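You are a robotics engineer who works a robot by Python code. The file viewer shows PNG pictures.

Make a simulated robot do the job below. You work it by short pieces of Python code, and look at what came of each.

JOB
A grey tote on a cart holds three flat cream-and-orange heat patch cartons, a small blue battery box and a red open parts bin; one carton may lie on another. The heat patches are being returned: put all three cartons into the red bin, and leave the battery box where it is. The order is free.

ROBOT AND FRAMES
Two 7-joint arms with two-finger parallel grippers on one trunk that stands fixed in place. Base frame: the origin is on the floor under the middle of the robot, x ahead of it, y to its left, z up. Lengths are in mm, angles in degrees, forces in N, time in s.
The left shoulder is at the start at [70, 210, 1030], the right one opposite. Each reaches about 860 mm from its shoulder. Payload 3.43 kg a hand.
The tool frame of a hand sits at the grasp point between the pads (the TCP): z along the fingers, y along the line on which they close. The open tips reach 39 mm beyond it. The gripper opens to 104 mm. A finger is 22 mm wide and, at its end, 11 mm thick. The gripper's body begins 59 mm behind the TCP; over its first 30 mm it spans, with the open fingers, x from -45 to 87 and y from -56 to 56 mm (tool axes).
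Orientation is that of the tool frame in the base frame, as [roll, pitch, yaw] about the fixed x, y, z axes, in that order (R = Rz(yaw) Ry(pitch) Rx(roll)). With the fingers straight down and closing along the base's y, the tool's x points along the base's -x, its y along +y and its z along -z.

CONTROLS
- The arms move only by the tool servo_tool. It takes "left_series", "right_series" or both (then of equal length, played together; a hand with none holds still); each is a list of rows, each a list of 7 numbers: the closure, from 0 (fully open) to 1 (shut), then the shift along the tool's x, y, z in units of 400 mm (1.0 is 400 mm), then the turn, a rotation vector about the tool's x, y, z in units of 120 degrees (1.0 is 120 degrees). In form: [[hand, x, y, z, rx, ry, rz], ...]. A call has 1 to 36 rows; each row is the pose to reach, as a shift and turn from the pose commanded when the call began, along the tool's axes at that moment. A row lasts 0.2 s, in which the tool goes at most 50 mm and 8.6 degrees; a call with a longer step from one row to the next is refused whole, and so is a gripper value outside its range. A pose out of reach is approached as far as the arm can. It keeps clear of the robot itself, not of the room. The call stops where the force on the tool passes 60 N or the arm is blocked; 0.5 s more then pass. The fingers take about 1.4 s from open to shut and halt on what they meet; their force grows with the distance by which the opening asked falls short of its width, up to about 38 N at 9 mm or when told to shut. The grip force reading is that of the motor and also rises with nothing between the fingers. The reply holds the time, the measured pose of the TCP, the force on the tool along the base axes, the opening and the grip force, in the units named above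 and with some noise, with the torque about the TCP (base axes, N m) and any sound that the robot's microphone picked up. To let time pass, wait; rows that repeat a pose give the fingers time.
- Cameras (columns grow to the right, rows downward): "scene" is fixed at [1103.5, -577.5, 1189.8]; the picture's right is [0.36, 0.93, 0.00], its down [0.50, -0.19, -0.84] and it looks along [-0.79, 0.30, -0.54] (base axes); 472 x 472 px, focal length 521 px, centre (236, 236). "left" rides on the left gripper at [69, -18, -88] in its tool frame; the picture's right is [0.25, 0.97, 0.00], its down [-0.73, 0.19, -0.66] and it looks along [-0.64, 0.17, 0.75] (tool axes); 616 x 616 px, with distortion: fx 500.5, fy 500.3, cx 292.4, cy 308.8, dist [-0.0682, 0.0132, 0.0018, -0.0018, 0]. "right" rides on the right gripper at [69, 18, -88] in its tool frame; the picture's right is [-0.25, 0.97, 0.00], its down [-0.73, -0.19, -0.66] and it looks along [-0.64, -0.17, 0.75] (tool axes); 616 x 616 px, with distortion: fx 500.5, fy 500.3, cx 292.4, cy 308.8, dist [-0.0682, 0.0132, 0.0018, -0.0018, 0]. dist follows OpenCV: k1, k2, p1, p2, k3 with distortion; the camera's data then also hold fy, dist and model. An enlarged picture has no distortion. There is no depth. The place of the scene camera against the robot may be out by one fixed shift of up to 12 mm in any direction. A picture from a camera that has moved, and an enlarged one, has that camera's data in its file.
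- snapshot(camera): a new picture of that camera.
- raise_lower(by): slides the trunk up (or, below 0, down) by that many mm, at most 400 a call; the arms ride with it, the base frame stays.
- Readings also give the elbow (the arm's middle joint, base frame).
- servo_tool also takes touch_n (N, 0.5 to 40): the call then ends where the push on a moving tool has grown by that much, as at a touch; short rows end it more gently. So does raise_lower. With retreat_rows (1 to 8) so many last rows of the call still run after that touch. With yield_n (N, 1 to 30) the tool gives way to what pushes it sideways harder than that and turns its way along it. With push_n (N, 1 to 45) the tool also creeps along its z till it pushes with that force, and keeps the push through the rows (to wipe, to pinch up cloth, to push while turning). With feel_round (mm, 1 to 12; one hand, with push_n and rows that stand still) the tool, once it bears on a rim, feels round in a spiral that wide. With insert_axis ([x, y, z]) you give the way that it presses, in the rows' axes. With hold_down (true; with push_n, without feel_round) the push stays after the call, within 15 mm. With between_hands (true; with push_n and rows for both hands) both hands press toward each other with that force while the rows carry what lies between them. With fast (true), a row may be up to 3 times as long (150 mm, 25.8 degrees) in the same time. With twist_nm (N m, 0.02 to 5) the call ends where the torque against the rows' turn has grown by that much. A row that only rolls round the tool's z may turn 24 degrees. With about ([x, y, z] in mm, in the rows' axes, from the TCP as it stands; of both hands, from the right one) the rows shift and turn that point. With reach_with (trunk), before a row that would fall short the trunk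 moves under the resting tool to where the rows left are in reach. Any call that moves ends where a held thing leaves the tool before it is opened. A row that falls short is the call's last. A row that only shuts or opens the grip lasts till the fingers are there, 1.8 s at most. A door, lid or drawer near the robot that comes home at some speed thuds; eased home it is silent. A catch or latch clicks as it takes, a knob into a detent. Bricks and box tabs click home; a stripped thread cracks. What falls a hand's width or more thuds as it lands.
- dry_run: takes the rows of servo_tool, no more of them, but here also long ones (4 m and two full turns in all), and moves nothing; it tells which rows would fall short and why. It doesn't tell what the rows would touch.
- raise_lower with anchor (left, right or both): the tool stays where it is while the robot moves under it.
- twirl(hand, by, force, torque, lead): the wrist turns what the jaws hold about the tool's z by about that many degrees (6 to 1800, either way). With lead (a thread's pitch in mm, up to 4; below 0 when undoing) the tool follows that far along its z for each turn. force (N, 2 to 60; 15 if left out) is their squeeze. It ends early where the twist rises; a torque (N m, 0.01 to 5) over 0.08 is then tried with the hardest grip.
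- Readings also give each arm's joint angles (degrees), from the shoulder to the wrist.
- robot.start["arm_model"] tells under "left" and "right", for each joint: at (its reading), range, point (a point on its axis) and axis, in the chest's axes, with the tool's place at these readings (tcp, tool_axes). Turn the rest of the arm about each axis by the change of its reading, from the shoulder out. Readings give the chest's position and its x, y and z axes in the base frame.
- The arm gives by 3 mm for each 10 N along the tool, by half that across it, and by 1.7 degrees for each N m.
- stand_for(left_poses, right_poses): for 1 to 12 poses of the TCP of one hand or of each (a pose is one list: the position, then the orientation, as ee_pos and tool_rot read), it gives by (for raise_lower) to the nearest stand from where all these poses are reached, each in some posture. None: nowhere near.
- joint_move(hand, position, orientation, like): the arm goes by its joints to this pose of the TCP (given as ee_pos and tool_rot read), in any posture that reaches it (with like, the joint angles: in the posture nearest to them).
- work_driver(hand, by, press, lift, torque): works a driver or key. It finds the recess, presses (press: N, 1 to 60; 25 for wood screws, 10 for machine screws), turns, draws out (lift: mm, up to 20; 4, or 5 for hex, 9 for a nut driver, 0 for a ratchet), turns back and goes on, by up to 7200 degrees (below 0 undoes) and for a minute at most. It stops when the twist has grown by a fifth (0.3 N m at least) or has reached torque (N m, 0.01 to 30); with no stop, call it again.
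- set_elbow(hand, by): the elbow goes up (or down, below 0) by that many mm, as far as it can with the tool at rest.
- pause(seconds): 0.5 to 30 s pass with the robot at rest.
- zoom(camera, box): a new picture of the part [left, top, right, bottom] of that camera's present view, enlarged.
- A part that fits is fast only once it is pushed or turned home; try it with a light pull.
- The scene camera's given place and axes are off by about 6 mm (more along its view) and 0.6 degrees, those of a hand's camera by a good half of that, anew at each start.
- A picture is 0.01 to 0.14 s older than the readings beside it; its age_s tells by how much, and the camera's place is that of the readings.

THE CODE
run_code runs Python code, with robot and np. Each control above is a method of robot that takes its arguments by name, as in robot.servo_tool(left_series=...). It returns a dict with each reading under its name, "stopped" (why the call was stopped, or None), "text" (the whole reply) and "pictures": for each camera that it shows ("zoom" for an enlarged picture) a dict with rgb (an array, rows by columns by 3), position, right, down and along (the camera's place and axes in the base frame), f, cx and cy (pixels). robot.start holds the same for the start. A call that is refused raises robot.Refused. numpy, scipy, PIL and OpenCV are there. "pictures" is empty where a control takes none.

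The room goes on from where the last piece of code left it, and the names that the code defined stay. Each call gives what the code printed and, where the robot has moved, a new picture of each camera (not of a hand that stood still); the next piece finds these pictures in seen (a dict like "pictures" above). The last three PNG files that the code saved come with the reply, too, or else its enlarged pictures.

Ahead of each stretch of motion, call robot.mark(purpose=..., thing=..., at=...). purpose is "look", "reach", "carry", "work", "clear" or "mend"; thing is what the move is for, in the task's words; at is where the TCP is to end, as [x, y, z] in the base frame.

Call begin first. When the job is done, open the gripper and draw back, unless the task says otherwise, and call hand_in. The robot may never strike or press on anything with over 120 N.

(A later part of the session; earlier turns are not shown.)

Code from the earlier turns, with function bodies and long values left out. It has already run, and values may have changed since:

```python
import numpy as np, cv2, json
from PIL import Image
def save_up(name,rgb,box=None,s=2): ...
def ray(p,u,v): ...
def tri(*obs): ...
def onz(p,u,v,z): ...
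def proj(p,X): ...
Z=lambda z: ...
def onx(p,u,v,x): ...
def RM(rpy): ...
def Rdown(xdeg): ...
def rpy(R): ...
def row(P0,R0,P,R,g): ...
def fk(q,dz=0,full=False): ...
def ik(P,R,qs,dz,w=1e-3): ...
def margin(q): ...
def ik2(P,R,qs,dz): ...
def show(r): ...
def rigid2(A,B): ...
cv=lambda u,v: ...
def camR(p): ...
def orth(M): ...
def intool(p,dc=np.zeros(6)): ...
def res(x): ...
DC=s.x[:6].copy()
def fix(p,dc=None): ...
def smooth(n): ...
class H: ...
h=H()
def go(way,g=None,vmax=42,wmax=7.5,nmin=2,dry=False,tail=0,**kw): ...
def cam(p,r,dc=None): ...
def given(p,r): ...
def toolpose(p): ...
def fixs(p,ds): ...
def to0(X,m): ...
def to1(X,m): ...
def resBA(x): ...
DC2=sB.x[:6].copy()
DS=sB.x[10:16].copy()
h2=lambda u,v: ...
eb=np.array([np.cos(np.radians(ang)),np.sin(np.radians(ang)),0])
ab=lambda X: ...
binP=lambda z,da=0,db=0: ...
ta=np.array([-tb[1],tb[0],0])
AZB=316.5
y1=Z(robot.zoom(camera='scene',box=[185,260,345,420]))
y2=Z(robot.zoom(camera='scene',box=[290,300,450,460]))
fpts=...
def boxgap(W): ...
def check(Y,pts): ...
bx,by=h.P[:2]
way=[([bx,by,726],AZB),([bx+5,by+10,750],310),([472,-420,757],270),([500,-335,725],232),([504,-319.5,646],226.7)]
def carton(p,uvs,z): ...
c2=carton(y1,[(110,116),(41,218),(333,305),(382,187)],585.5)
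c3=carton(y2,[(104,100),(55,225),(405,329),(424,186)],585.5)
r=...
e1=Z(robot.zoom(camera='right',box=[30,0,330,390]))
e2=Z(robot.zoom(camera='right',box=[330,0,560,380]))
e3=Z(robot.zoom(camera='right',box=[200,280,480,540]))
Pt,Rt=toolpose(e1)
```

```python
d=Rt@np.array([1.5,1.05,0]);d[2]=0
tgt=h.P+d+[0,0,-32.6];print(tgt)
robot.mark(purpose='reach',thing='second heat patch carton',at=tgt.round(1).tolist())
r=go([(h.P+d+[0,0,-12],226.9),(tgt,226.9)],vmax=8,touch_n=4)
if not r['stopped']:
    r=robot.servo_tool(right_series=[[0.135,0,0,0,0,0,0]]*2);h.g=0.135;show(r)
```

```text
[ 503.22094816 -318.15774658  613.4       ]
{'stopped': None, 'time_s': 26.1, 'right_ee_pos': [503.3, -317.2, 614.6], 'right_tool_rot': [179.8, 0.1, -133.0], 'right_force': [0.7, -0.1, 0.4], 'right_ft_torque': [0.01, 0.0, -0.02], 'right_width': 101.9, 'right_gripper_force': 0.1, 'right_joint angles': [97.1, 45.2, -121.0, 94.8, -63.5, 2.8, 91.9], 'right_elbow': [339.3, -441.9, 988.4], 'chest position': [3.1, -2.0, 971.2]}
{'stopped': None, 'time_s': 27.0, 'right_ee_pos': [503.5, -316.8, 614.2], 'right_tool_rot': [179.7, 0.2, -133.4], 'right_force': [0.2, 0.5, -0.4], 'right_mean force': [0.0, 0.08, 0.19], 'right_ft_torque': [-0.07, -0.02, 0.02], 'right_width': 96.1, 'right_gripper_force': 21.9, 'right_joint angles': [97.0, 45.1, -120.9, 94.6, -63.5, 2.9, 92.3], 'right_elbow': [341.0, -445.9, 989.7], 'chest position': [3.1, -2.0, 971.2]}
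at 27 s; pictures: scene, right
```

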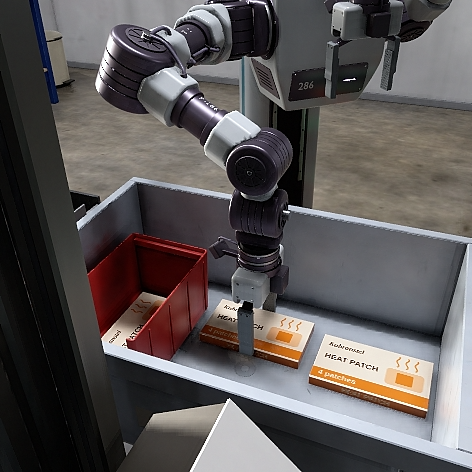

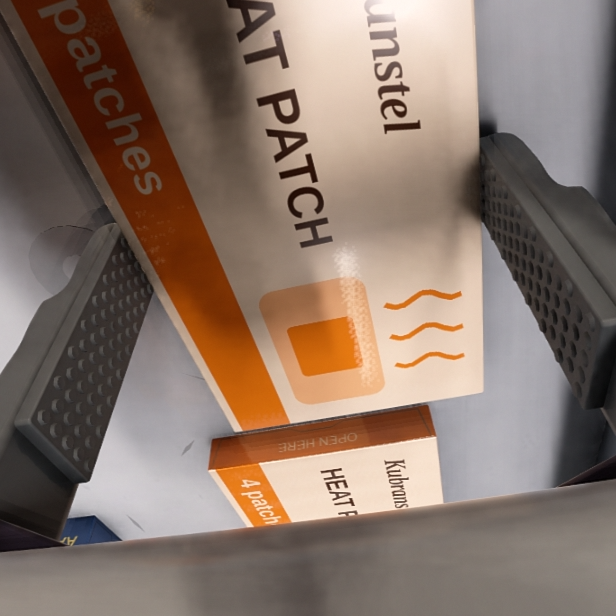

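```python
cp=np.array([[x,y,z] for x in np.linspace(-83,89,18) for y in(-49,49) for z in(27,44)]+[[x,y,z] for x in(-83,89) for y in(-25,0,25) for z in(27,44)]+fpts.tolist())
bxy=np.array([436.6,-505.0])-3*eb[:2]
way=[(h.P+[3,2,60],227),(h.P+[6,-2,128],238),([482,-402,762],282),([bxy[0]+4,bxy[1]+11,757],313),([bxy[0],bxy[1],746],AZB)]
Y=go(way,dry=True);check(Y,cp)
```

```text
16 every row is in reach
[ 504. -317.  627.] az -133.0 bottom 583.0 bin gap 15.0 tote [np.float64(45.0), np.float64(178.0), np.float64(216.0)]
[ 505. -316.  655.] az -133.0 bottom 611.0 bin gap 17.0 tote [np.float64(45.0), np.float64(180.0), np.float64(214.0)]
[ 507. -317.  696.] az -131.0 bottom 652.0 bin gap 17.0 tote [np.float64(47.0), np.float64(181.0), np.float64(214.0)]
[ 509. -319.  734.] az -125.0 bottom 690.0 bin gap 11.0 tote [np.float64(49.0), np.float64(176.0), np.float64(209.0)]
[ 509. -324.  746.] az -117.0 bottom 702.0 bin gap 10.0 tote [np.float64(49.0), np.float64(168.0), np.float64(209.0)]
[ 506. -333.  752.] az -110.0 bottom 708.0 bin gap 15.0 tote [np.float64(46.0), np.float64(157.0), np.float64(215.0)]
[ 502. -347.  756.] az -103.0 bottom 712.0 bin gap 19.0 tote [np.float64(44.0), np.float64(144.0), np.float64(226.0)]
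[ 497. -362.  759.] az -95.0 bottom 715.0 bin gap 22.0 tote [np.float64(45.0), np.float64(129.0), np.float64(242.0)]
[ 491. -379.  761.] az -88.0 bottom 717.0 bin gap 24.0 tote [np.float64(48.0), np.float64(116.0), np.float64(261.0)]
[ 484. -396.  762.] az -80.0 bottom 718.0 bin gap 25.0 tote [np.float64(53.0), np.float64(103.0), np.float64(282.0)]
[ 477. -414.  762.] az -73.0 bottom 718.0 bin gap 25.0 tote [np.float64(58.0), np.float64(90.0), np.float64(305.0)]
[ 467. -435.  761.] az -66.0 bottom 717.0 bin gap 24.0 tote [np.float64(65.0), np.float64(76.0), np.float64(334.0)]
[ 455. -457.  760.] az -58.0 bottom 716.0 bin gap 23.0 tote [np.float64(74.0), np.float64(60.0), np.float64(366.0)]
[ 444. -480.  758.] az -51.0 bottom 714.0 bin gap 21.0 tote [np.float64(84.0), np.float64(41.0), np.float64(395.0)]
[ 437. -495.  755.] az -46.0 bottom 711.0 bin gap 22.0 tote [np.float64(93.0), np.float64(26.0), np.float64(411.0)]
[ 434. -503.  746.] az -43.0 bottom 702.0 bin gap 15.0 tote [np.float64(98.0), np.float64(19.0), np.float64(419.0)]
at 27 s; pictures: scene
```

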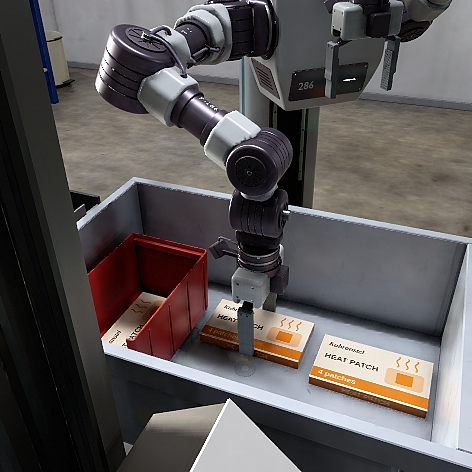

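```python
way[1]=(h.P+[7,1,136],235)
robot.mark(purpose='carry',thing='second heat patch carton',at=[bxy[0],bxy[1],633])
r=go(way)
F1=dict(seen)
x1=Z(robot.zoom(camera='right',box=[0,90,360,450]))
x2=Z(robot.zoom(camera='right',box=[300,0,616,420]))
for n,p in (('x1',x1),('x2',x2)):
    Image.fromarray(cv2.resize(np.uint8(255*(p['rgb']/255.)**0.6),None,fx=2,fy=2,interpolation=cv2.INTER_CUBIC)).save(n+'.png')
```

```text
{'stopped': 'stopped in row 10 (right hand): the held thing left the tool; the commanded pose is now the measured one', 'time_s': 29.4, 'right_ee_pos': [496.8, -358.7, 759.1], 'right_tool_rot': [179.9, 0.1, -97.3], 'right_force': [1.0, -0.1, 0.1], 'right_ft_torque': [-0.02, -0.03, 0.01], 'right_width': 90.4, 'right_gripper_force': 0.0, 'right_joint angles': [119.2, 49.7, -125.3, 98.9, -75.0, 16.2, 52.9], 'right_elbow': [296.3, -463.7, 1079.6], 'chest position': [4.9, -0.5, 973.7]}
at 29 s; pictures: scene, right, x1.png, x2.png
```

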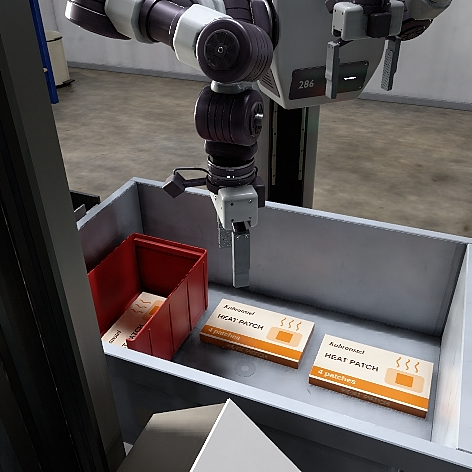

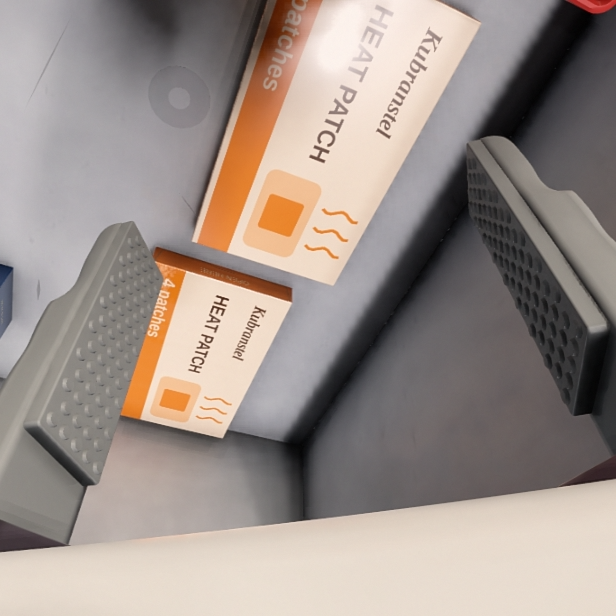

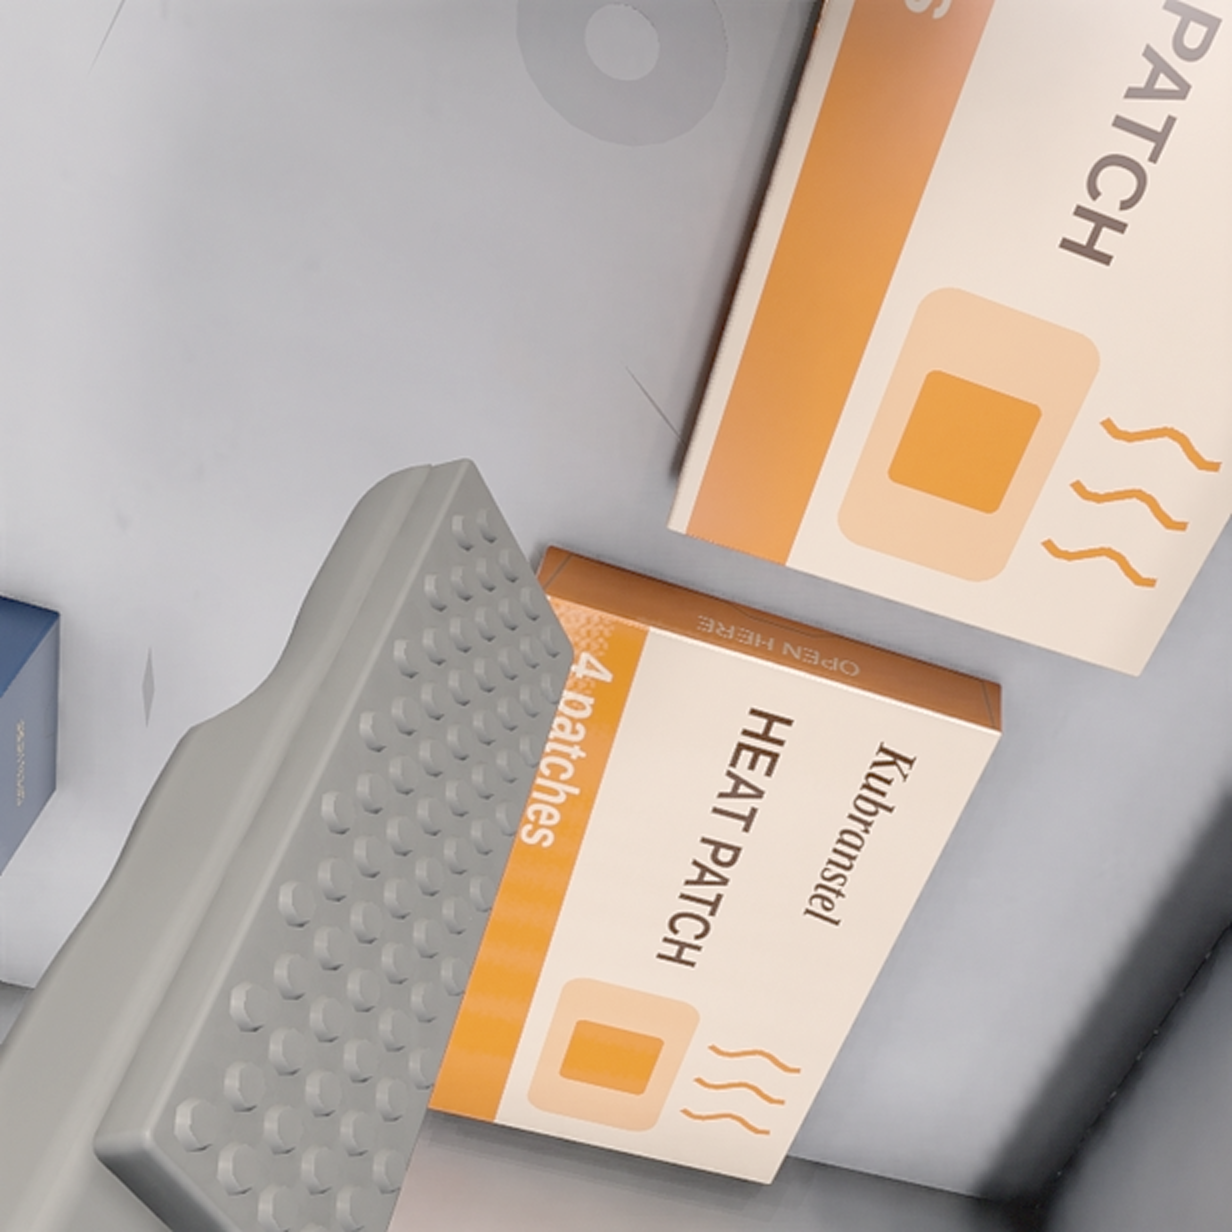

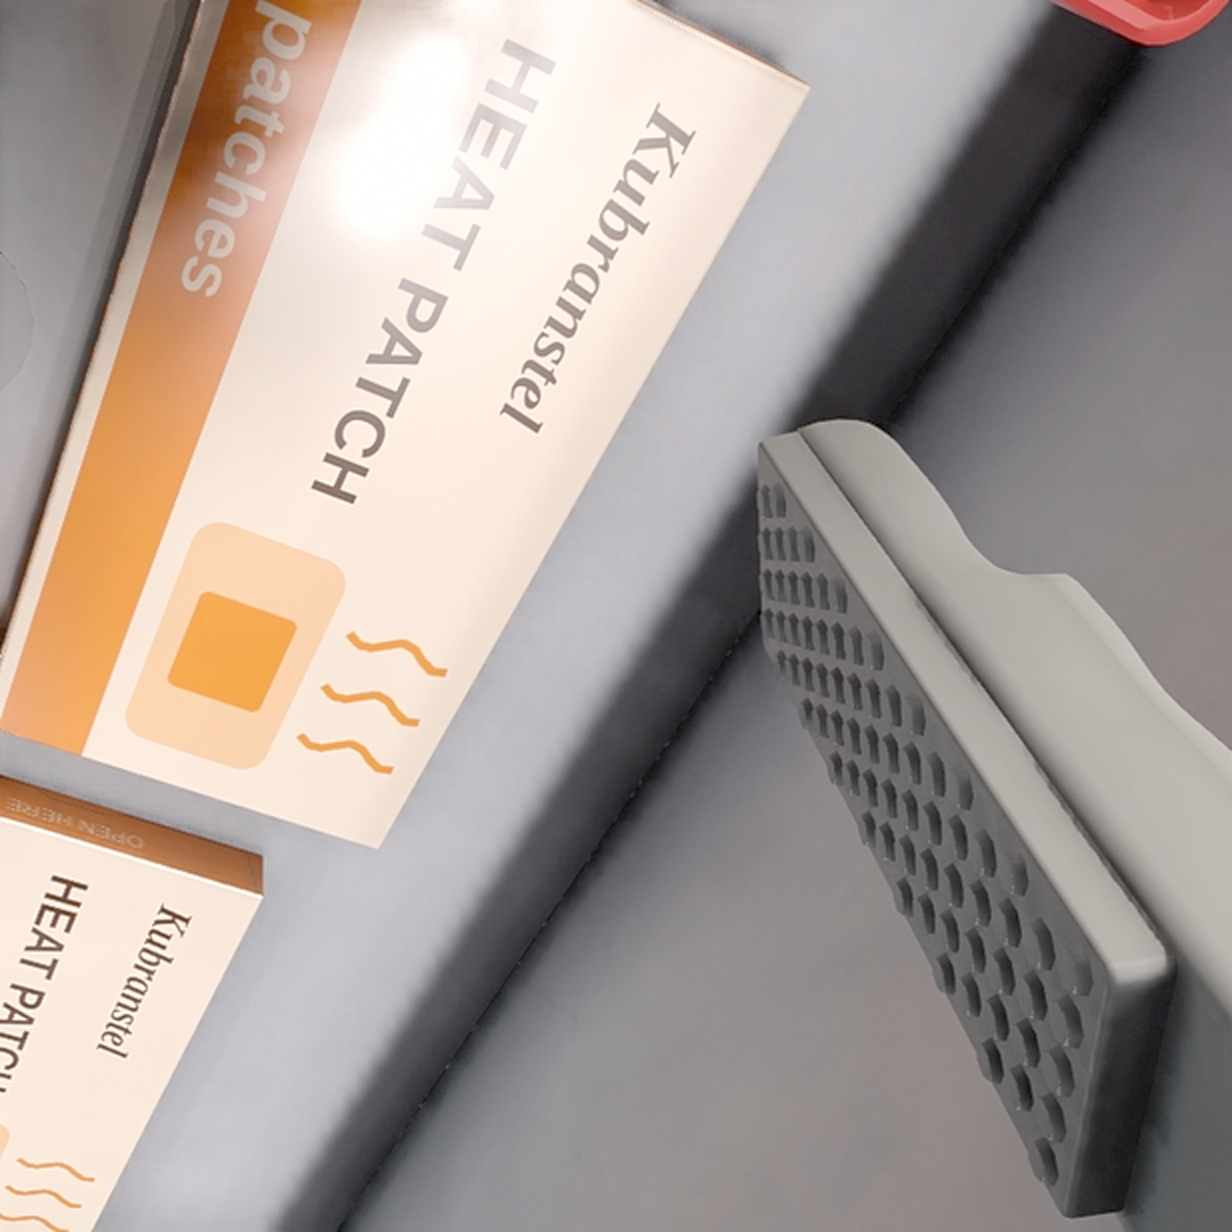

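```python
print(r['text'])
y1=Z(robot.zoom(camera='scene',box=[185,260,345,420]))
y0=Z(robot.zoom(camera='scene',box=[80,225,220,365]))
for dc in (DC,DC2):
    Q=[onz(fix(x2,dc),*h2(810,89),586.3),onz(fix(x2,dc),*h2(379,849),586.3),onz(fix(x1,dc),*h2(1140,676),586.3),onz(fix(x1,dc),*h2(668,527),586.3),onz(fix(x2,dc),*h2(197,0),586.3)]
    print(Q)
    dl=Q[1]-Q[0];ds=Q[3]-Q[2];print(np.linalg.norm(dl),np.degrees(np.arctan2(dl[1],dl[0])),np.linalg.norm(ds),np.degrees(np.arctan2(ds[1],ds[0])),(Q[0]+Q[3])/2)
    print('single',onz(fix(x1,dc),*h2(1001,731),586.3),onz(fix(x1,dc),*h2(768,1184),586.3))
Image.fromarray(y1['rgb']).save('y1.png');Image.fromarray(y0['rgb']).save('y0.png')
```

```text
time_s: 29.4
left_ee_pos: [305.9, -41.4, 930.1]
left_tool_rot: [179.9, -0.2, -179.9]
left_force: [0.6, -0.1, 1.3]
left_ft_torque: [0.01, -0.02, 0.02]
left_width: 103.7
left_gripper_force: 0.2
left_joint angles: [130.4, 2.9, -80.7, 118.7, -76.9, 39.9, -145.8]
left_elbow: [336.9, 198.5, 1210.0]
right_ee_pos: [496.8, -358.7, 759.1]
right_tool_rot: [179.9, 0.1, -97.3]
right_force: [1.0, -0.1, 0.1]
right_ft_torque: [-0.02, -0.03, 0.01]
right_width: 90.4
right_gripper_force: 0.0
right_joint angles: [119.2, 49.7, -125.3, 98.9, -75.0, 16.2, 52.9]
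right_elbow: [296.3, -463.7, 1079.6]
right joints allow a turn about the tool's z of: [120.0, -230.0]
trunk travel left (down, up): [-469.0, 471.0]
chest position: [4.9, -0.5, 973.7]
chest axes: [[1.0, 0.0, -0.0042], [0.0, 1.0, 0.001], [0.0042, -0.001, 1.0]]
stopped in row 10 (right hand): the held thing left the tool; the commanded pose is now the measured one
[array([ 407.5, -349.3,  586.3]), array([ 522.2, -227.2,  586.3]), array([ 522. , -227.4,  586.3]), array([ 591.5, -292.2,  586.3]), array([ 495.1, -397.1,  586.3])]
167.52462505554226 46.78991060824606 95.02257626480139 -42.995679019589936 [ 499.5  -320.75  586.3 ]
single [ 552.7 -224.5  586.3] [ 666.7 -103.5  586.3]
[array([ 407.8, -348. ,  586.3]), array([ 522.7, -225.3,  586.3]), array([ 522.5, -225.5,  586.3]), array([ 591.9, -290.7,  586.3]), array([ 495.2, -395.9,  586.3])]
168.09907792727478 46.88024680381005 95.22289640627403 -43.212747265274 [ 499.85 -319.35  586.3 ]
single [ 553.3 -222.5  586.3] [668.6 -99.7 586.3]
at 29 s; pictures: y1.png, y0.png
```

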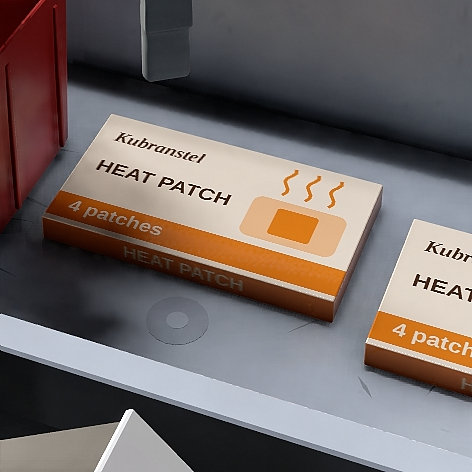

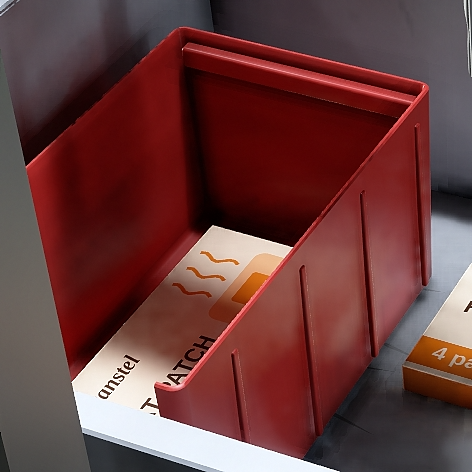

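```python
cc=np.array([499.6,-319.8,0])+1.0*ta
robot.mark(purpose='mend',thing='second heat patch carton',at=[cc[0],cc[1],611])
way=[([cc[0],cc[1]-8,722],232),([cc[0],cc[1],644],226.9)]
r=go(way,g=0.0)
e1=Z(robot.zoom(camera='right',box=[30,0,330,390]))
e2=Z(robot.zoom(camera='right',box=[330,0,560,380]))
```

```text
{'stopped': None, 'time_s': 31.5, 'right_ee_pos': [500.5, -318.4, 644.6], 'right_tool_rot': [-179.9, -0.1, -133.2], 'right_force': [-0.6, -0.1, 0.1], 'right_ft_torque': [-0.04, -0.03, -0.03], 'right_width': 104.2, 'right_gripper_force': 0.1, 'right_joint angles': [100.9, 45.6, -122.4, 97.4, -64.7, 4.2, 93.9], 'right_elbow': [335.5, -446.9, 1013.7], 'chest position': [3.8, -0.7, 978.8]}
at 32 s; pictures: scene, right, 079_zoom.png, 080_zoom.png
```

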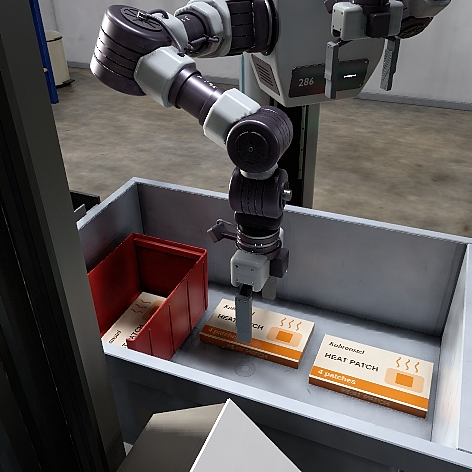

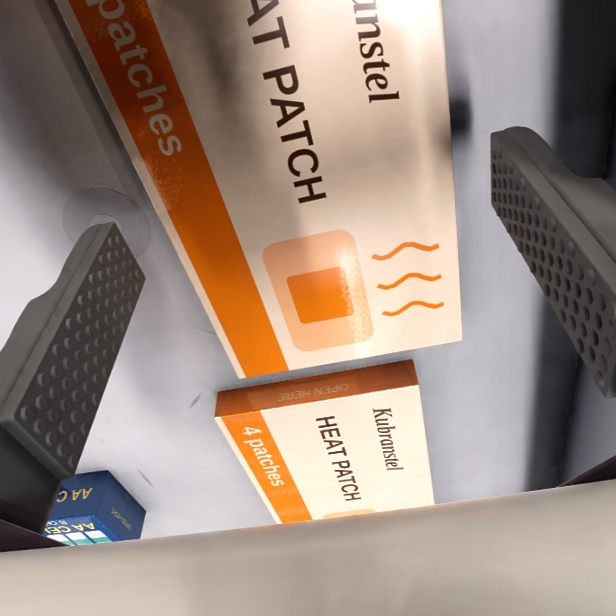

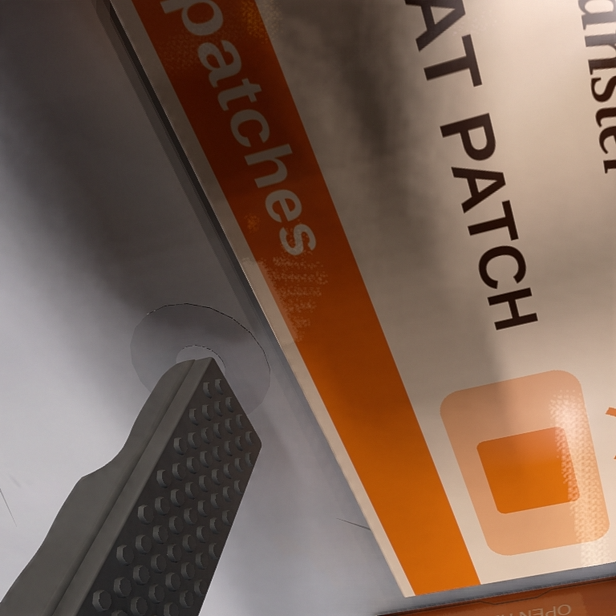

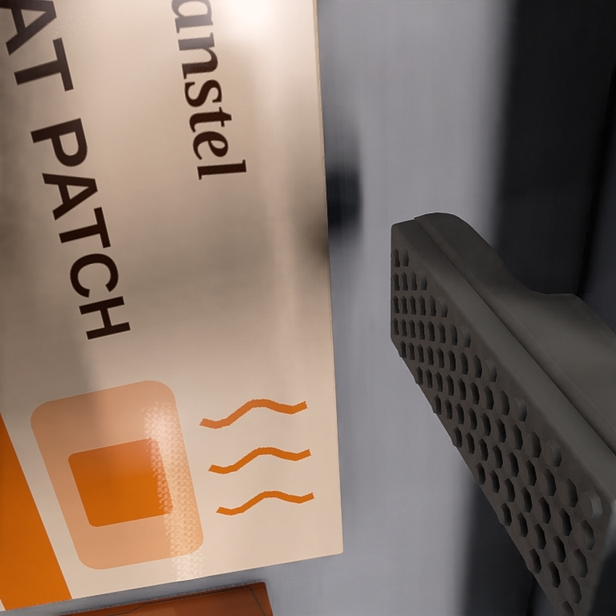

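```python
def align(Ls,Rs,e1,e2,W=95.8):
    Pt,Rt=toolpose(e1);best=None
    for zz in np.arange(580,594,0.25):
        f=lambda p,uv:(Rt.T@(onz(fix(p,(DC+DC2)/2),*uv,zz)-Pt))
        L=np.array([f(e1,uv) for uv in Ls]);R=np.array([f(e2,uv) for uv in Rs])
        a=np.polyfit(L[:,0],L[:,1],1);b=np.polyfit(R[:,0],R[:,1],1)
        e=abs(b[1]-a[1]-W)
        if best is None or e<best[0]: best=(e,zz,(a[1]+b[1])/2,-np.degrees((a[0]+b[0])/2),(L[-1,0]+R[-1,0])/2+84.3)
    print('tool',Pt.round(1),rpy(Rt),'err,ztop,y,daz,xc',np.round(best,2));return Pt,Rt,best
Pt,Rt,b=align([(116,0),(240,258),(322,432),(403,597)],[(316,0),(330,280),(343,552)],e1,e2)
assert abs(b[2])<4 and abs(b[3])<2 and abs(b[1]-586.3)<2.5
d=Rt@np.array([b[4]-0.7,b[2],0]);d[2]=0;az=226.9+b[3]
tgt=h.P+d+[0,0,609.8-Pt[2]];print(tgt)
r=go([(h.P+d+[0,0,-12],az),(tgt,az)],vmax=8,touch_n=3)
print(toolpose(robot.snapshot(camera='right')['pictures']['right'])[0])
```

```text
tool [ 501.  -318.5  644.2] [-179.92, -0.09, -133.23] err,ztop,y,daz,xc [ 6.0000e-02  5.8475e+02 -6.7000e-01 -2.1000e-01 -9.8000e-01]
[ 501.90739377 -318.29431265  609.57932092]
{'stopped': None, 'time_s': 33.5, 'right_ee_pos': [502.2, -317.9, 611.0], 'right_tool_rot': [-180.0, 0.0, -133.7], 'right_force': [-0.2, -1.1, -0.9], 'right_ft_torque': [0.03, -0.02, 0.0], 'right_width': 104.2, 'right_gripper_force': 0.1, 'right_joint angles': [96.3, 44.5, -122.5, 94.1, -61.6, 2.3, 92.7], 'right_elbow': [343.7, -441.5, 992.4], 'chest position': [3.8, -0.7, 978.8]}
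[ 502.57931104 -317.97386546  610.19187233]
at 34 s; pictures: scene, right
```

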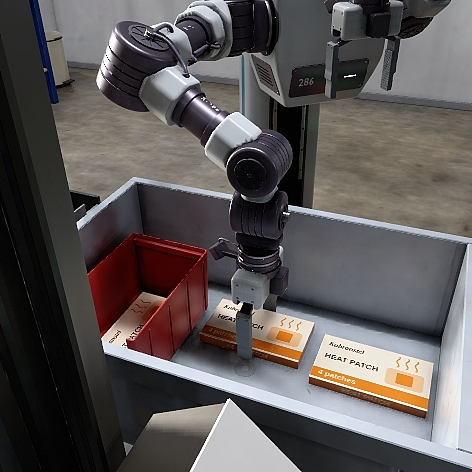

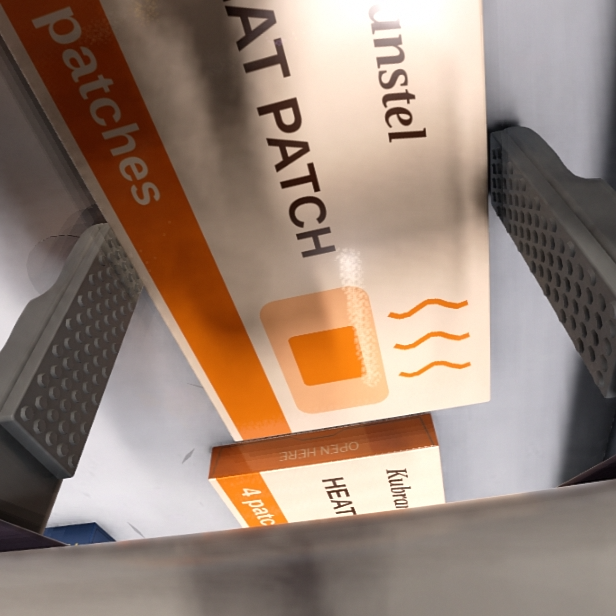

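```python
r=robot.servo_tool(right_series=[[0.17,0,0,0,0,0,0]]*2);h.g=0.17;show(r)
assert 93<r['right_width']<98
bxy=np.array([436.6,-505.0])-1*eb[:2]
way=[(h.P+[3,2,60],227),(h.P+[7,1,138],235),([482,-402,762],282),([bxy[0]+4,bxy[1]+11,757],313),([bxy[0],bxy[1],745],AZB)]
robot.mark(purpose='carry',thing='second heat patch carton',at=[bxy[0],bxy[1],630])
r=go(way,vmax=28)
x1=Z(robot.zoom(camera='right',box=[0,90,360,450]))
x2=Z(robot.zoom(camera='right',box=[300,0,616,420]))
for n,p in (('x1',x1),('x2',x2)):
    Image.fromarray(cv2.resize(np.uint8(255*(p['rgb']/255.)**0.6),None,fx=2,fy=2,interpolation=cv2.INTER_CUBIC)).save(n+'.png')
```

```text
{'stopped': None, 'time_s': 34.5, 'right_ee_pos': [502.0, -318.3, 610.6], 'right_tool_rot': [179.9, 0.0, -133.7], 'right_force': [1.1, 0.5, -0.4], 'right_mean force': [-0.01, -0.09, -0.29], 'right_ft_torque': [0.0, -0.02, 0.02], 'right_width': 95.4, 'right_gripper_force': 31.0, 'right_joint angles': [96.2, 44.5, -122.5, 94.0, -61.6, 2.4, 92.6], 'right_elbow': [339.0, -442.8, 995.2], 'chest position': [3.8, -0.7, 978.7]}
{'stopped': None, 'time_s': 38.6, 'right_ee_pos': [436.7, -505.1, 744.0], 'right_tool_rot': [-179.7, 0.2, -43.9], 'right_force': [-0.1, 0.6, -0.6], 'right_ft_torque': [0.03, 0.02, 0.02], 'right_width': 95.4, 'right_gripper_force': 31.4, 'right_joint angles': [129.1, 66.3, -139.2, 92.6, -76.6, 14.1, -24.6], 'right_elbow': [210.5, -526.0, 1063.0], 'chest position': [3.8, -1.8, 979.8]}
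at 39 s; pictures: scene, right, x1.png, x2.png
```

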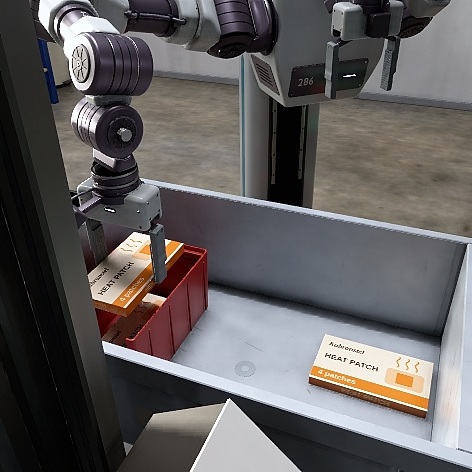

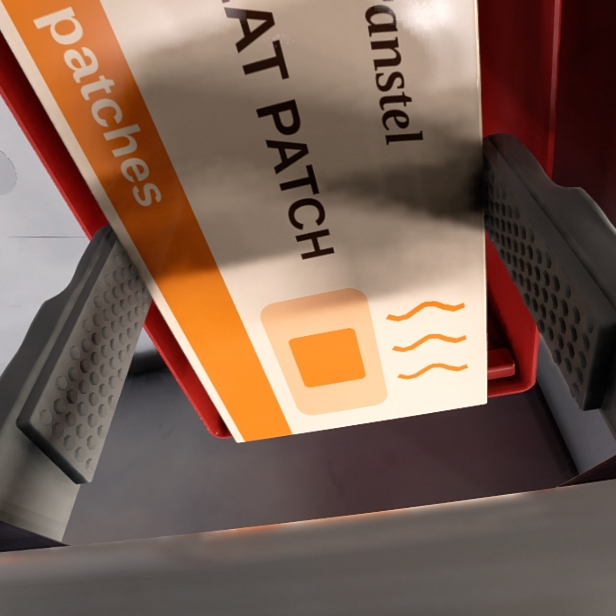

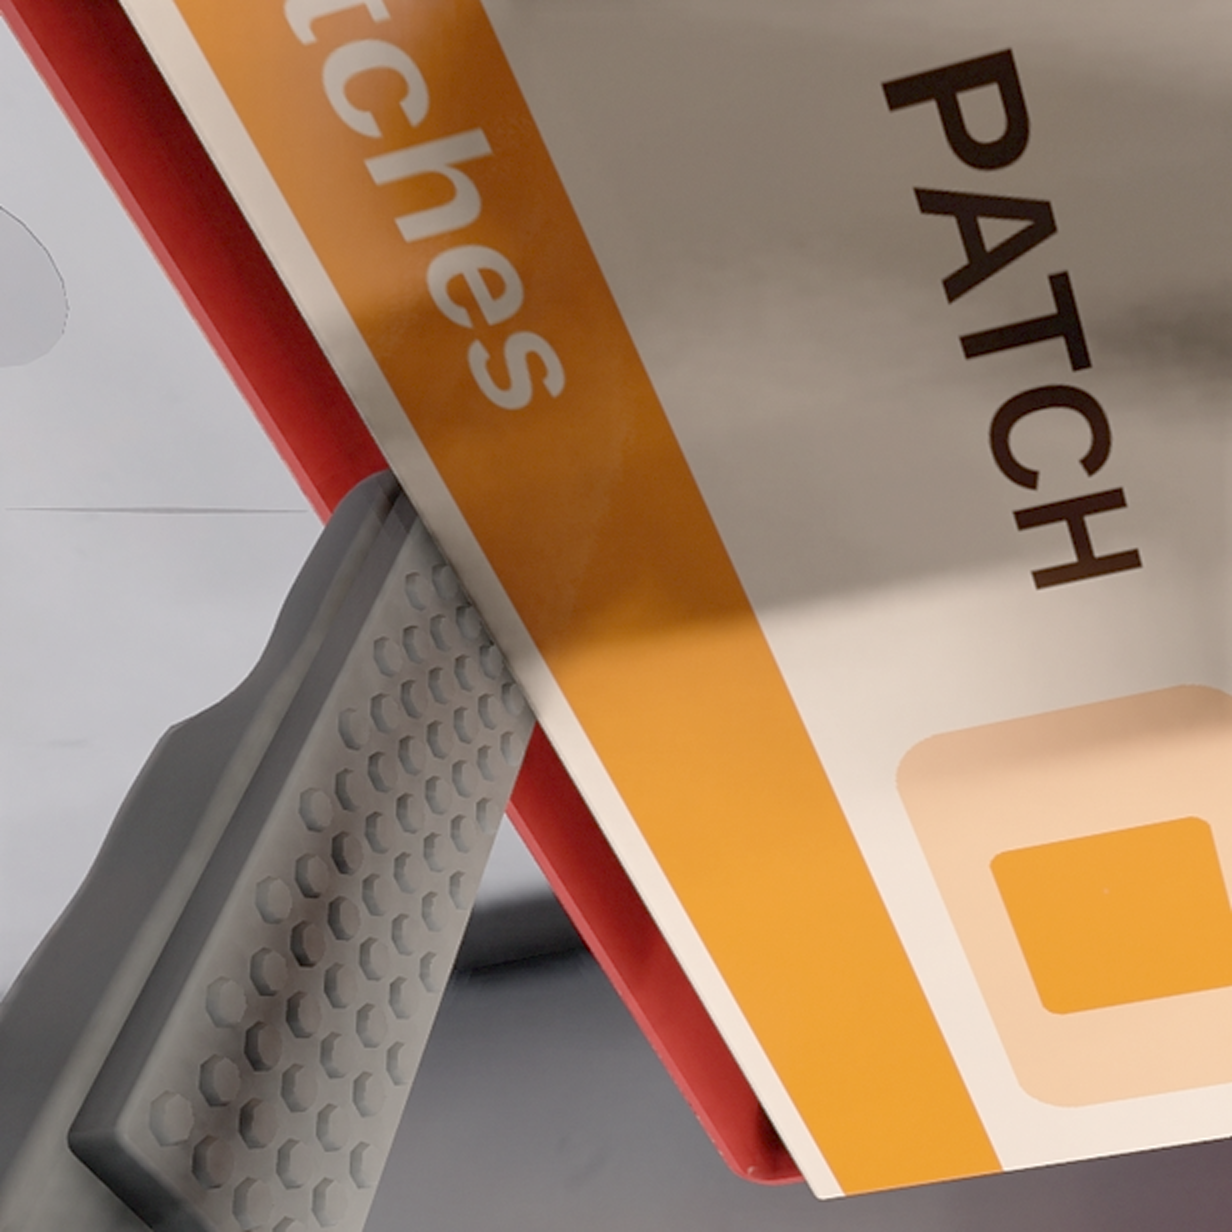

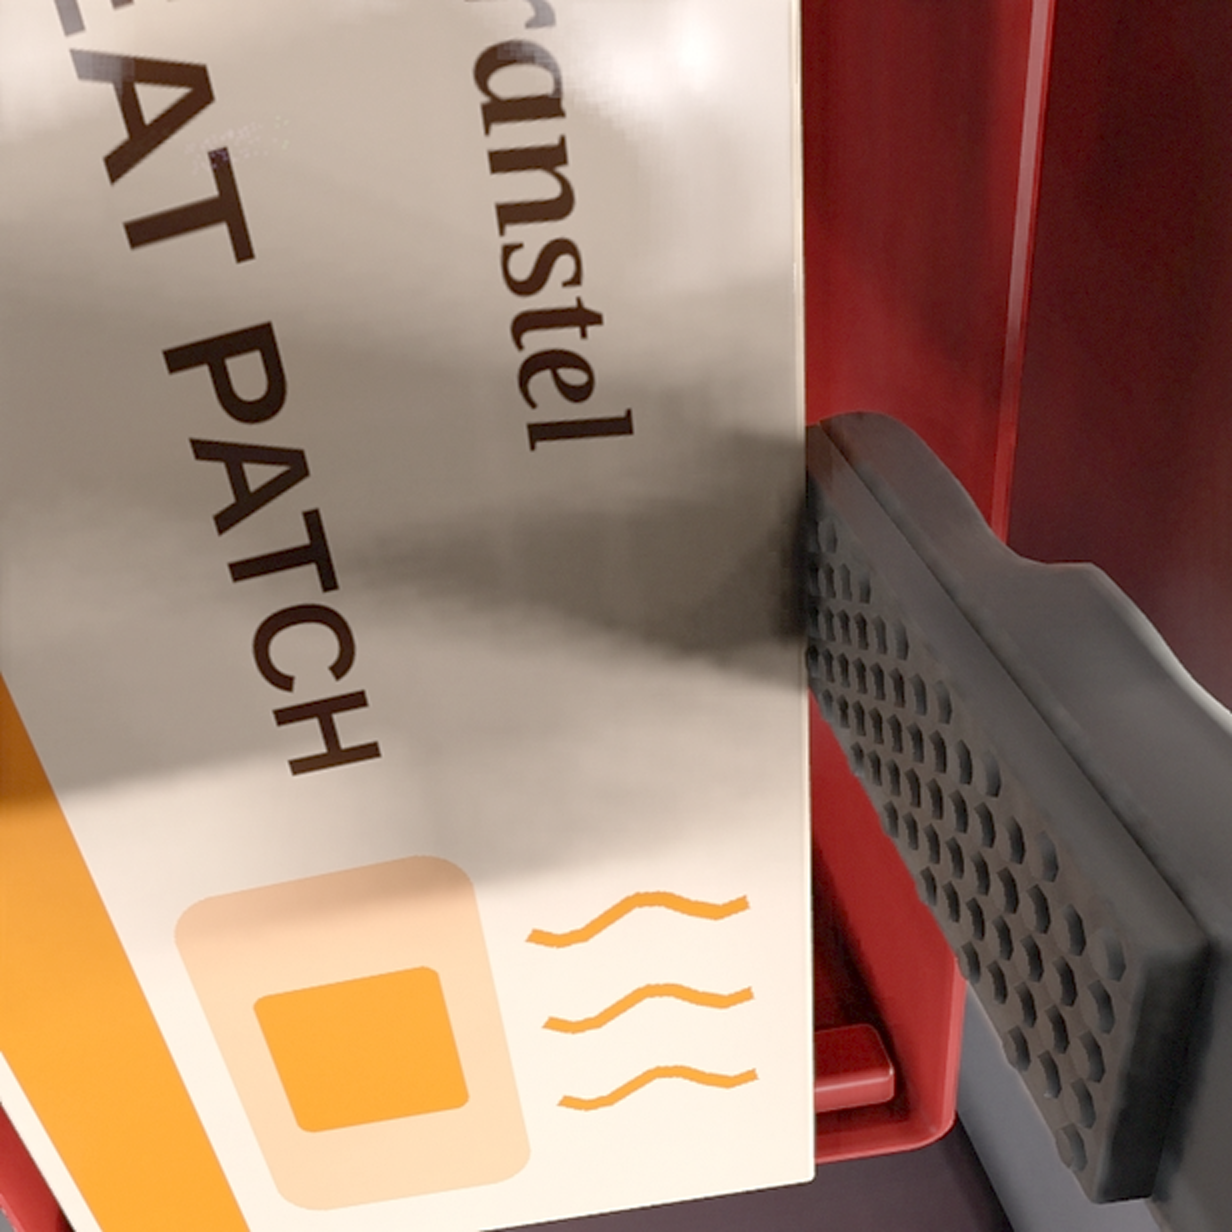

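```python
def binalign(Ls,Rs,back,x1,x2):
    Pt,Rt=toolpose(x1)
    f=lambda p,uv:(Rt.T@(onz(fix(p,(DC+DC2)/2),*h2(*uv),691.5)-Pt))
    L=np.array([f(x1,uv) for uv in Ls]);R=np.array([f(x2,uv) for uv in Rs])
    a=np.polyfit(L[:,0],L[:,1],1);b=np.polyfit(R[:,0],R[:,1],1)
    o=((a[1]+b[1])/2,-np.degrees((a[0]+b[0])/2),f(x2,back)[0],b[1]-a[1])
    print('tool',Pt.round(1),rpy(Rt),'y,daz,back,width',np.round(o,2));return Pt,Rt,o
Pt,Rt,o=binalign([(0,13),(322,524),(506,812),(730,1168)],[(1053,0),(1008,538),(965,980),(952,1120)],(900,1152),x1,x2)
assert abs(o[0])<4 and abs(o[1])<2 and abs(o[2]+120)<8
d=Rt@np.array([0,o[0],0]);d[2]=0;Pb=h.P+d;az=AZB+o[1]
r=go([([Pb[0],Pb[1],725],az),([Pb[0],Pb[1],640],az)],vmax=28)
if not r['stopped'] and np.linalg.norm(r['right_force'])<4:
    r=go([([Pb[0],Pb[1],624],az)],vmax=4,touch_n=3)
```

```text
tool [ 436.4 -504.6  744.9] [-179.78, 0.1, -43.8] y,daz,back,width [   1.38    0.4  -118.66  148.17]
{'stopped': None, 'time_s': 40.3, 'right_ee_pos': [436.2, -506.5, 639.8], 'right_tool_rot': [-179.8, 0.2, -43.3], 'right_force': [0.6, 0.3, -1.1], 'right_ft_torque': [0.01, 0.01, 0.0], 'right_width': 95.4, 'right_gripper_force': 31.5, 'right_joint angles': [105.6, 67.8, -128.6, 88.4, -65.8, 6.6, -26.6], 'right_elbow': [225.2, -531.2, 1001.1], 'chest position': [2.3, -3.2, 980.8]}
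{'stopped': "stopped in row 6 (right hand): the force on the tool changed by as much as was asked; the commanded pose now lies on the row's line, as far along as the tool got", 'time_s': 41.9, 'right_ee_pos': [435.3, -505.4, 630.6], 'right_tool_rot': [-179.8, 0.2, -43.3], 'right_force': [0.4, 0.3, -1.2], 'right_ft_torque': [-0.03, -0.01, 0.01], 'right_width': 95.4, 'right_gripper_force': 31.3, 'right_joint angles': [103.5, 68.4, -125.6, 88.5, -66.9, 5.5, -26.9], 'right_elbow': [224.4, -530.7, 995.3], 'chest position': [3.6, -1.9, 974.7]}
at 42 s; pictures: scene, right
```

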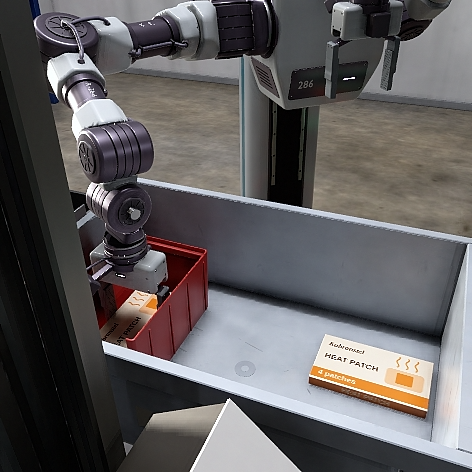

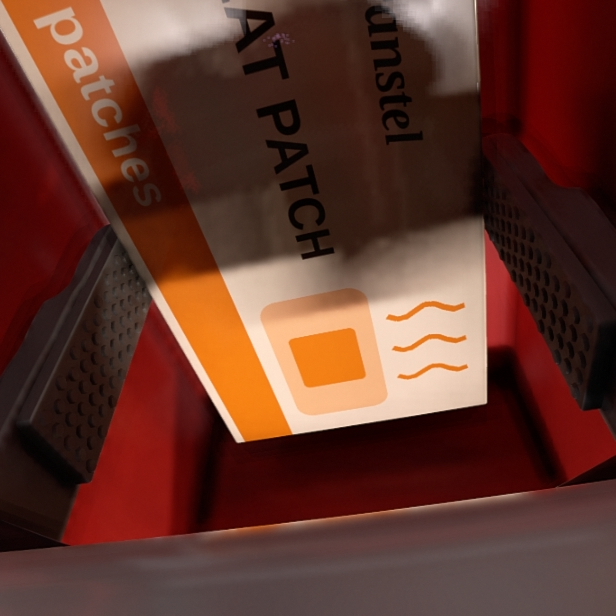

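```python
bx,by=h.P[:2];AZB=az
y2=Z(robot.zoom(camera='scene',box=[290,300,450,460]))
cc=np.array([644.8,-192.6,0])
way=[([bx,by,726],AZB),([bx+5,by+10,750],310),([505,-395,757],272),([615,-240,720],233),([cc[0],cc[1],644],227.0)]
Y=go(way,dry=True,g=0.0);check(Y,fpts)
print(robot.dry_run(right_series=[row(h.P,h.R,P,Rdown(a),0) for P,a in way+[([cc[0],cc[1],609],227)]])['text'])
Image.fromarray(y2['rgb']).save('y2.png')
```

```text
19 every row is in reach
[ 435. -505.  644.] az -43.0 bottom 605.0 bin gap 3.0 tote [np.float64(139.0), np.float64(17.0), np.float64(420.0)]
[ 435. -505.  670.] az -43.0 bottom 631.0 bin gap 3.0 tote [np.float64(139.0), np.float64(17.0), np.float64(420.0)]
[ 435. -505.  710.] az -43.0 bottom 671.0 bin gap 3.0 tote [np.float64(139.0), np.float64(17.0), np.float64(420.0)]
[ 438. -501.  744.] az -47.0 bottom 705.0 bin gap 12.0 tote [np.float64(167.0), np.float64(22.0), np.float64(415.0)]
[ 444. -489.  752.] az -54.0 bottom 713.0 bin gap 20.0 tote [np.float64(156.0), np.float64(35.0), np.float64(401.0)]
[ 453. -473.  754.] az -61.0 bottom 715.0 bin gap 22.0 tote [np.float64(145.0), np.float64(54.0), np.float64(384.0)]
[ 465. -455.  755.] az -68.0 bottom 716.0 bin gap 31.0 tote [np.float64(135.0), np.float64(76.0), np.float64(365.0)]
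[ 478. -435.  756.] az -75.0 bottom 717.0 bin gap 41.0 tote [np.float64(125.0), np.float64(103.0), np.float64(344.0)]
[ 492. -414.  757.] az -82.0 bottom 718.0 bin gap 25.0 tote [np.float64(116.0), np.float64(132.0), np.float64(323.0)]
[ 507. -392.  757.] az -89.0 bottom 718.0 bin gap 25.0 tote [np.float64(107.0), np.float64(162.0), np.float64(301.0)]
[ 523. -368.  755.] az -96.0 bottom 716.0 bin gap 40.0 tote [np.float64(99.0), np.float64(196.0), np.float64(278.0)]
[ 541. -344.  752.] az -103.0 bottom 713.0 bin gap 72.0 tote [np.float64(93.0), np.float64(233.0), np.float64(253.0)]
[ 561. -317.  747.] az -110.0 bottom 708.0 bin gap 109.0 tote [np.float64(87.0), np.float64(272.0), np.float64(227.0)]
[ 581. -288.  739.] az -117.0 bottom 700.0 bin gap 132.0 tote [np.float64(82.0), np.float64(314.0), np.float64(199.0)]
[ 603. -258.  728.] az -124.0 bottom 689.0 bin gap 153.0 tote [np.float64(77.0), np.float64(359.0), np.float64(169.0)]
[ 622. -229.  710.] az -129.0 bottom 671.0 bin gap 176.0 tote [np.float64(73.0), np.float64(323.0), np.float64(106.0)]
[ 635. -209.  679.] az -131.0 bottom 640.0 bin gap 190.0 tote [np.float64(69.0), np.float64(349.0), np.float64(86.0)]
[ 642. -198.  656.] az -133.0 bottom 617.0 bin gap 199.0 tote [np.float64(67.0), np.float64(362.0), np.float64(73.0)]
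[ 645. -193.  644.] az -133.0 bottom 605.0 bin gap 204.0 tote [np.float64(65.0), np.float64(367.0), np.float64(67.0)]
every row is in reach
at 42 s; pictures: scene, y2.png
```

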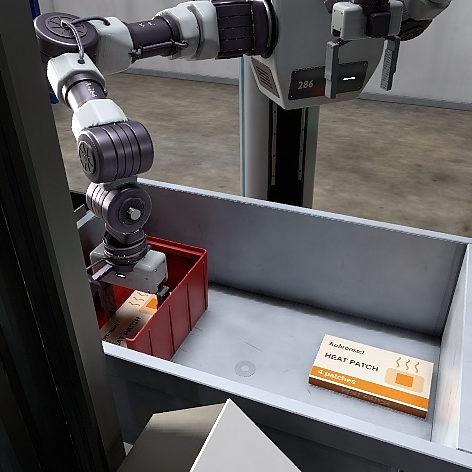

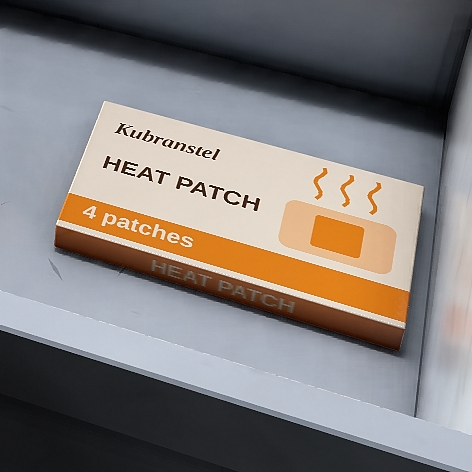

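```python
robot.mark(purpose='clear',thing='second heat patch carton',at=[bx,by,740])
r=robot.servo_tool(right_series=[[0.036,0,0,0,0,0,0]]);h.g=0.036;show(r)
assert r['right_width']>98.5 and np.linalg.norm(r['right_force'])<4
robot.mark(purpose='reach',thing='third heat patch carton',at=[cc[0],cc[1],610])
r=go(way,g=lambda t:0.036 if t<0.25 else 0.0)
e1=Z(robot.zoom(camera='right',box=[30,0,330,390]))
e2=Z(robot.zoom(camera='right',box=[330,0,560,380]))
```

```text
{'stopped': None, 'time_s': 42.7, 'right_ee_pos': [435.3, -504.0, 631.0], 'right_tool_rot': [-179.8, 0.3, -43.3], 'right_force': [0.2, 0.1, -0.3], 'right_mean force': [0.01, -0.08, -0.13], 'right_ft_torque': [0.03, 0.01, 0.0], 'right_width': 99.9, 'right_gripper_force': 0.1, 'right_joint angles': [103.4, 68.4, -125.6, 88.5, -66.8, 5.6, -26.8], 'right_elbow': [221.3, -531.6, 992.9], 'chest position': [3.6, -1.9, 974.7]}
{'stopped': None, 'time_s': 47.6, 'right_ee_pos': [644.6, -189.5, 643.4], 'right_tool_rot': [-179.9, -0.3, -132.8], 'right_force': [0.2, -0.2, -0.6], 'right_ft_torque': [0.01, 0.02, 0.01], 'right_width': 104.2, 'right_gripper_force': 0.1, 'right_joint angles': [93.3, 10.7, -121.8, 46.6, -68.5, 23.0, 82.2], 'right_elbow': [426.1, -249.5, 977.3], 'chest position': [3.9, -0.4, 974.6]}
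at 48 s; pictures: scene, right, 099_zoom.png, 100_zoom.png
```

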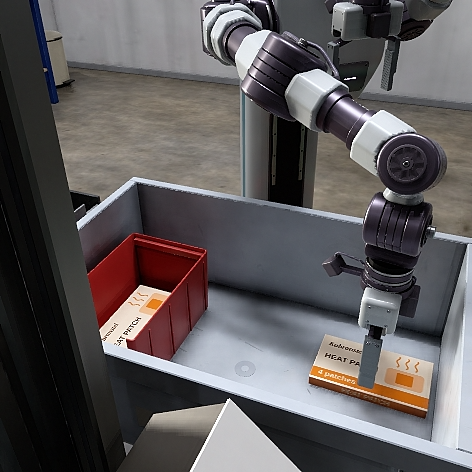

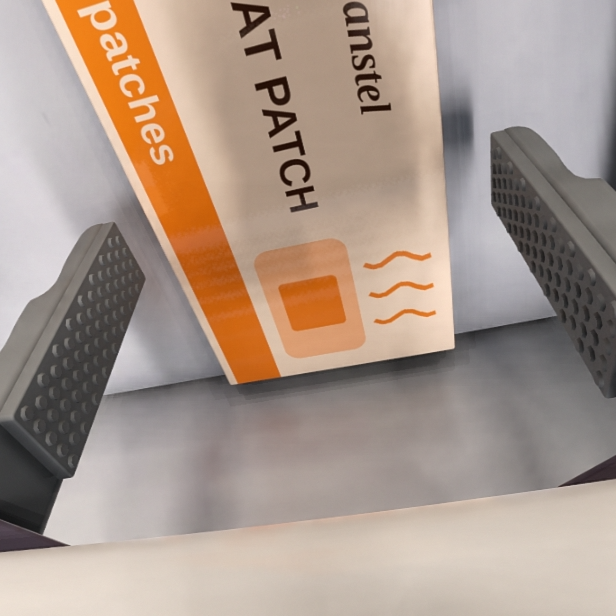

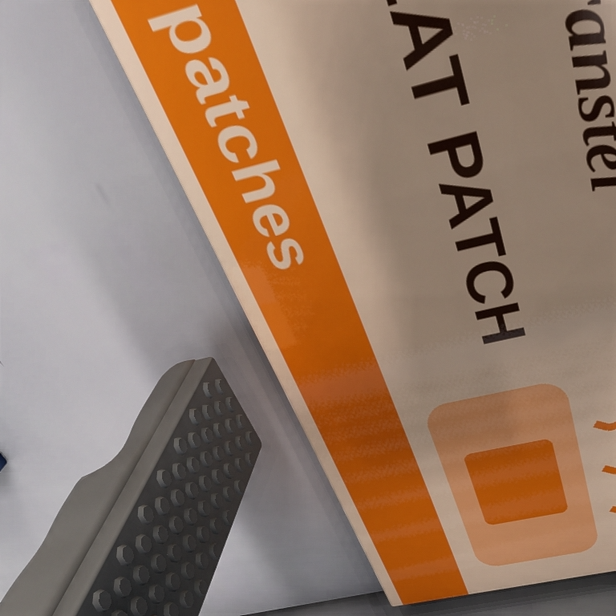

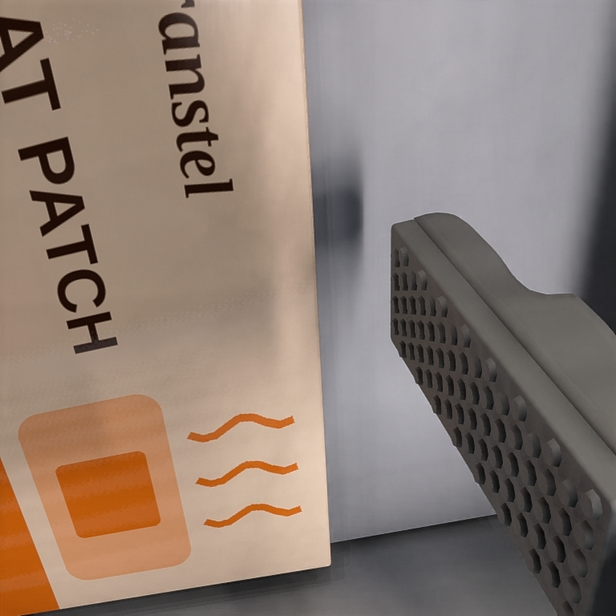

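```python
Pt,Rt,b=align([(88,0),(218,258),(305,432),(393,606)],[(301,0),(316,280),(331,565)],e1,e2)
assert abs(b[2])<6 and abs(b[3])<2 and abs(b[1]-585.5)<2.5
d=Rt@np.array([b[4]+0.5,b[2],0]);d[2]=0;az=227.0+b[3]
tgt=h.P+d+[0,0,b[1]+24.8-Pt[2]];print(tgt)
r=go([(h.P+d+[0,0,-12],az),(tgt,az)],vmax=8,touch_n=3)
print(toolpose(robot.snapshot(camera='right')['pictures']['right'])[0])
```

```text
tool [ 644.6 -189.   643.4] [-179.78, -0.26, -132.64] err,ztop,y,daz,xc [ 1.0000e-02  5.8625e+02 -3.7800e+00 -2.9000e-01 -1.7200e+00]
[ 648.40687289 -194.26806027  611.68808129]
{'stopped': None, 'time_s': 49.7, 'right_ee_pos': [647.9, -193.0, 610.2], 'right_tool_rot': [-179.9, -0.2, -133.1], 'right_force': [0.0, -0.5, 0.8], 'right_ft_torque': [0.0, 0.05, 0.0], 'right_width': 104.2, 'right_gripper_force': 0.1, 'right_joint angles': [89.2, 8.5, -123.9, 40.1, -65.9, 24.4, 80.4], 'right_elbow': [427.2, -237.7, 953.0], 'chest position': [3.9, -0.3, 974.6]}
[ 649.35779797 -193.58464146  610.04660514]
at 50 s; pictures: scene, right
```

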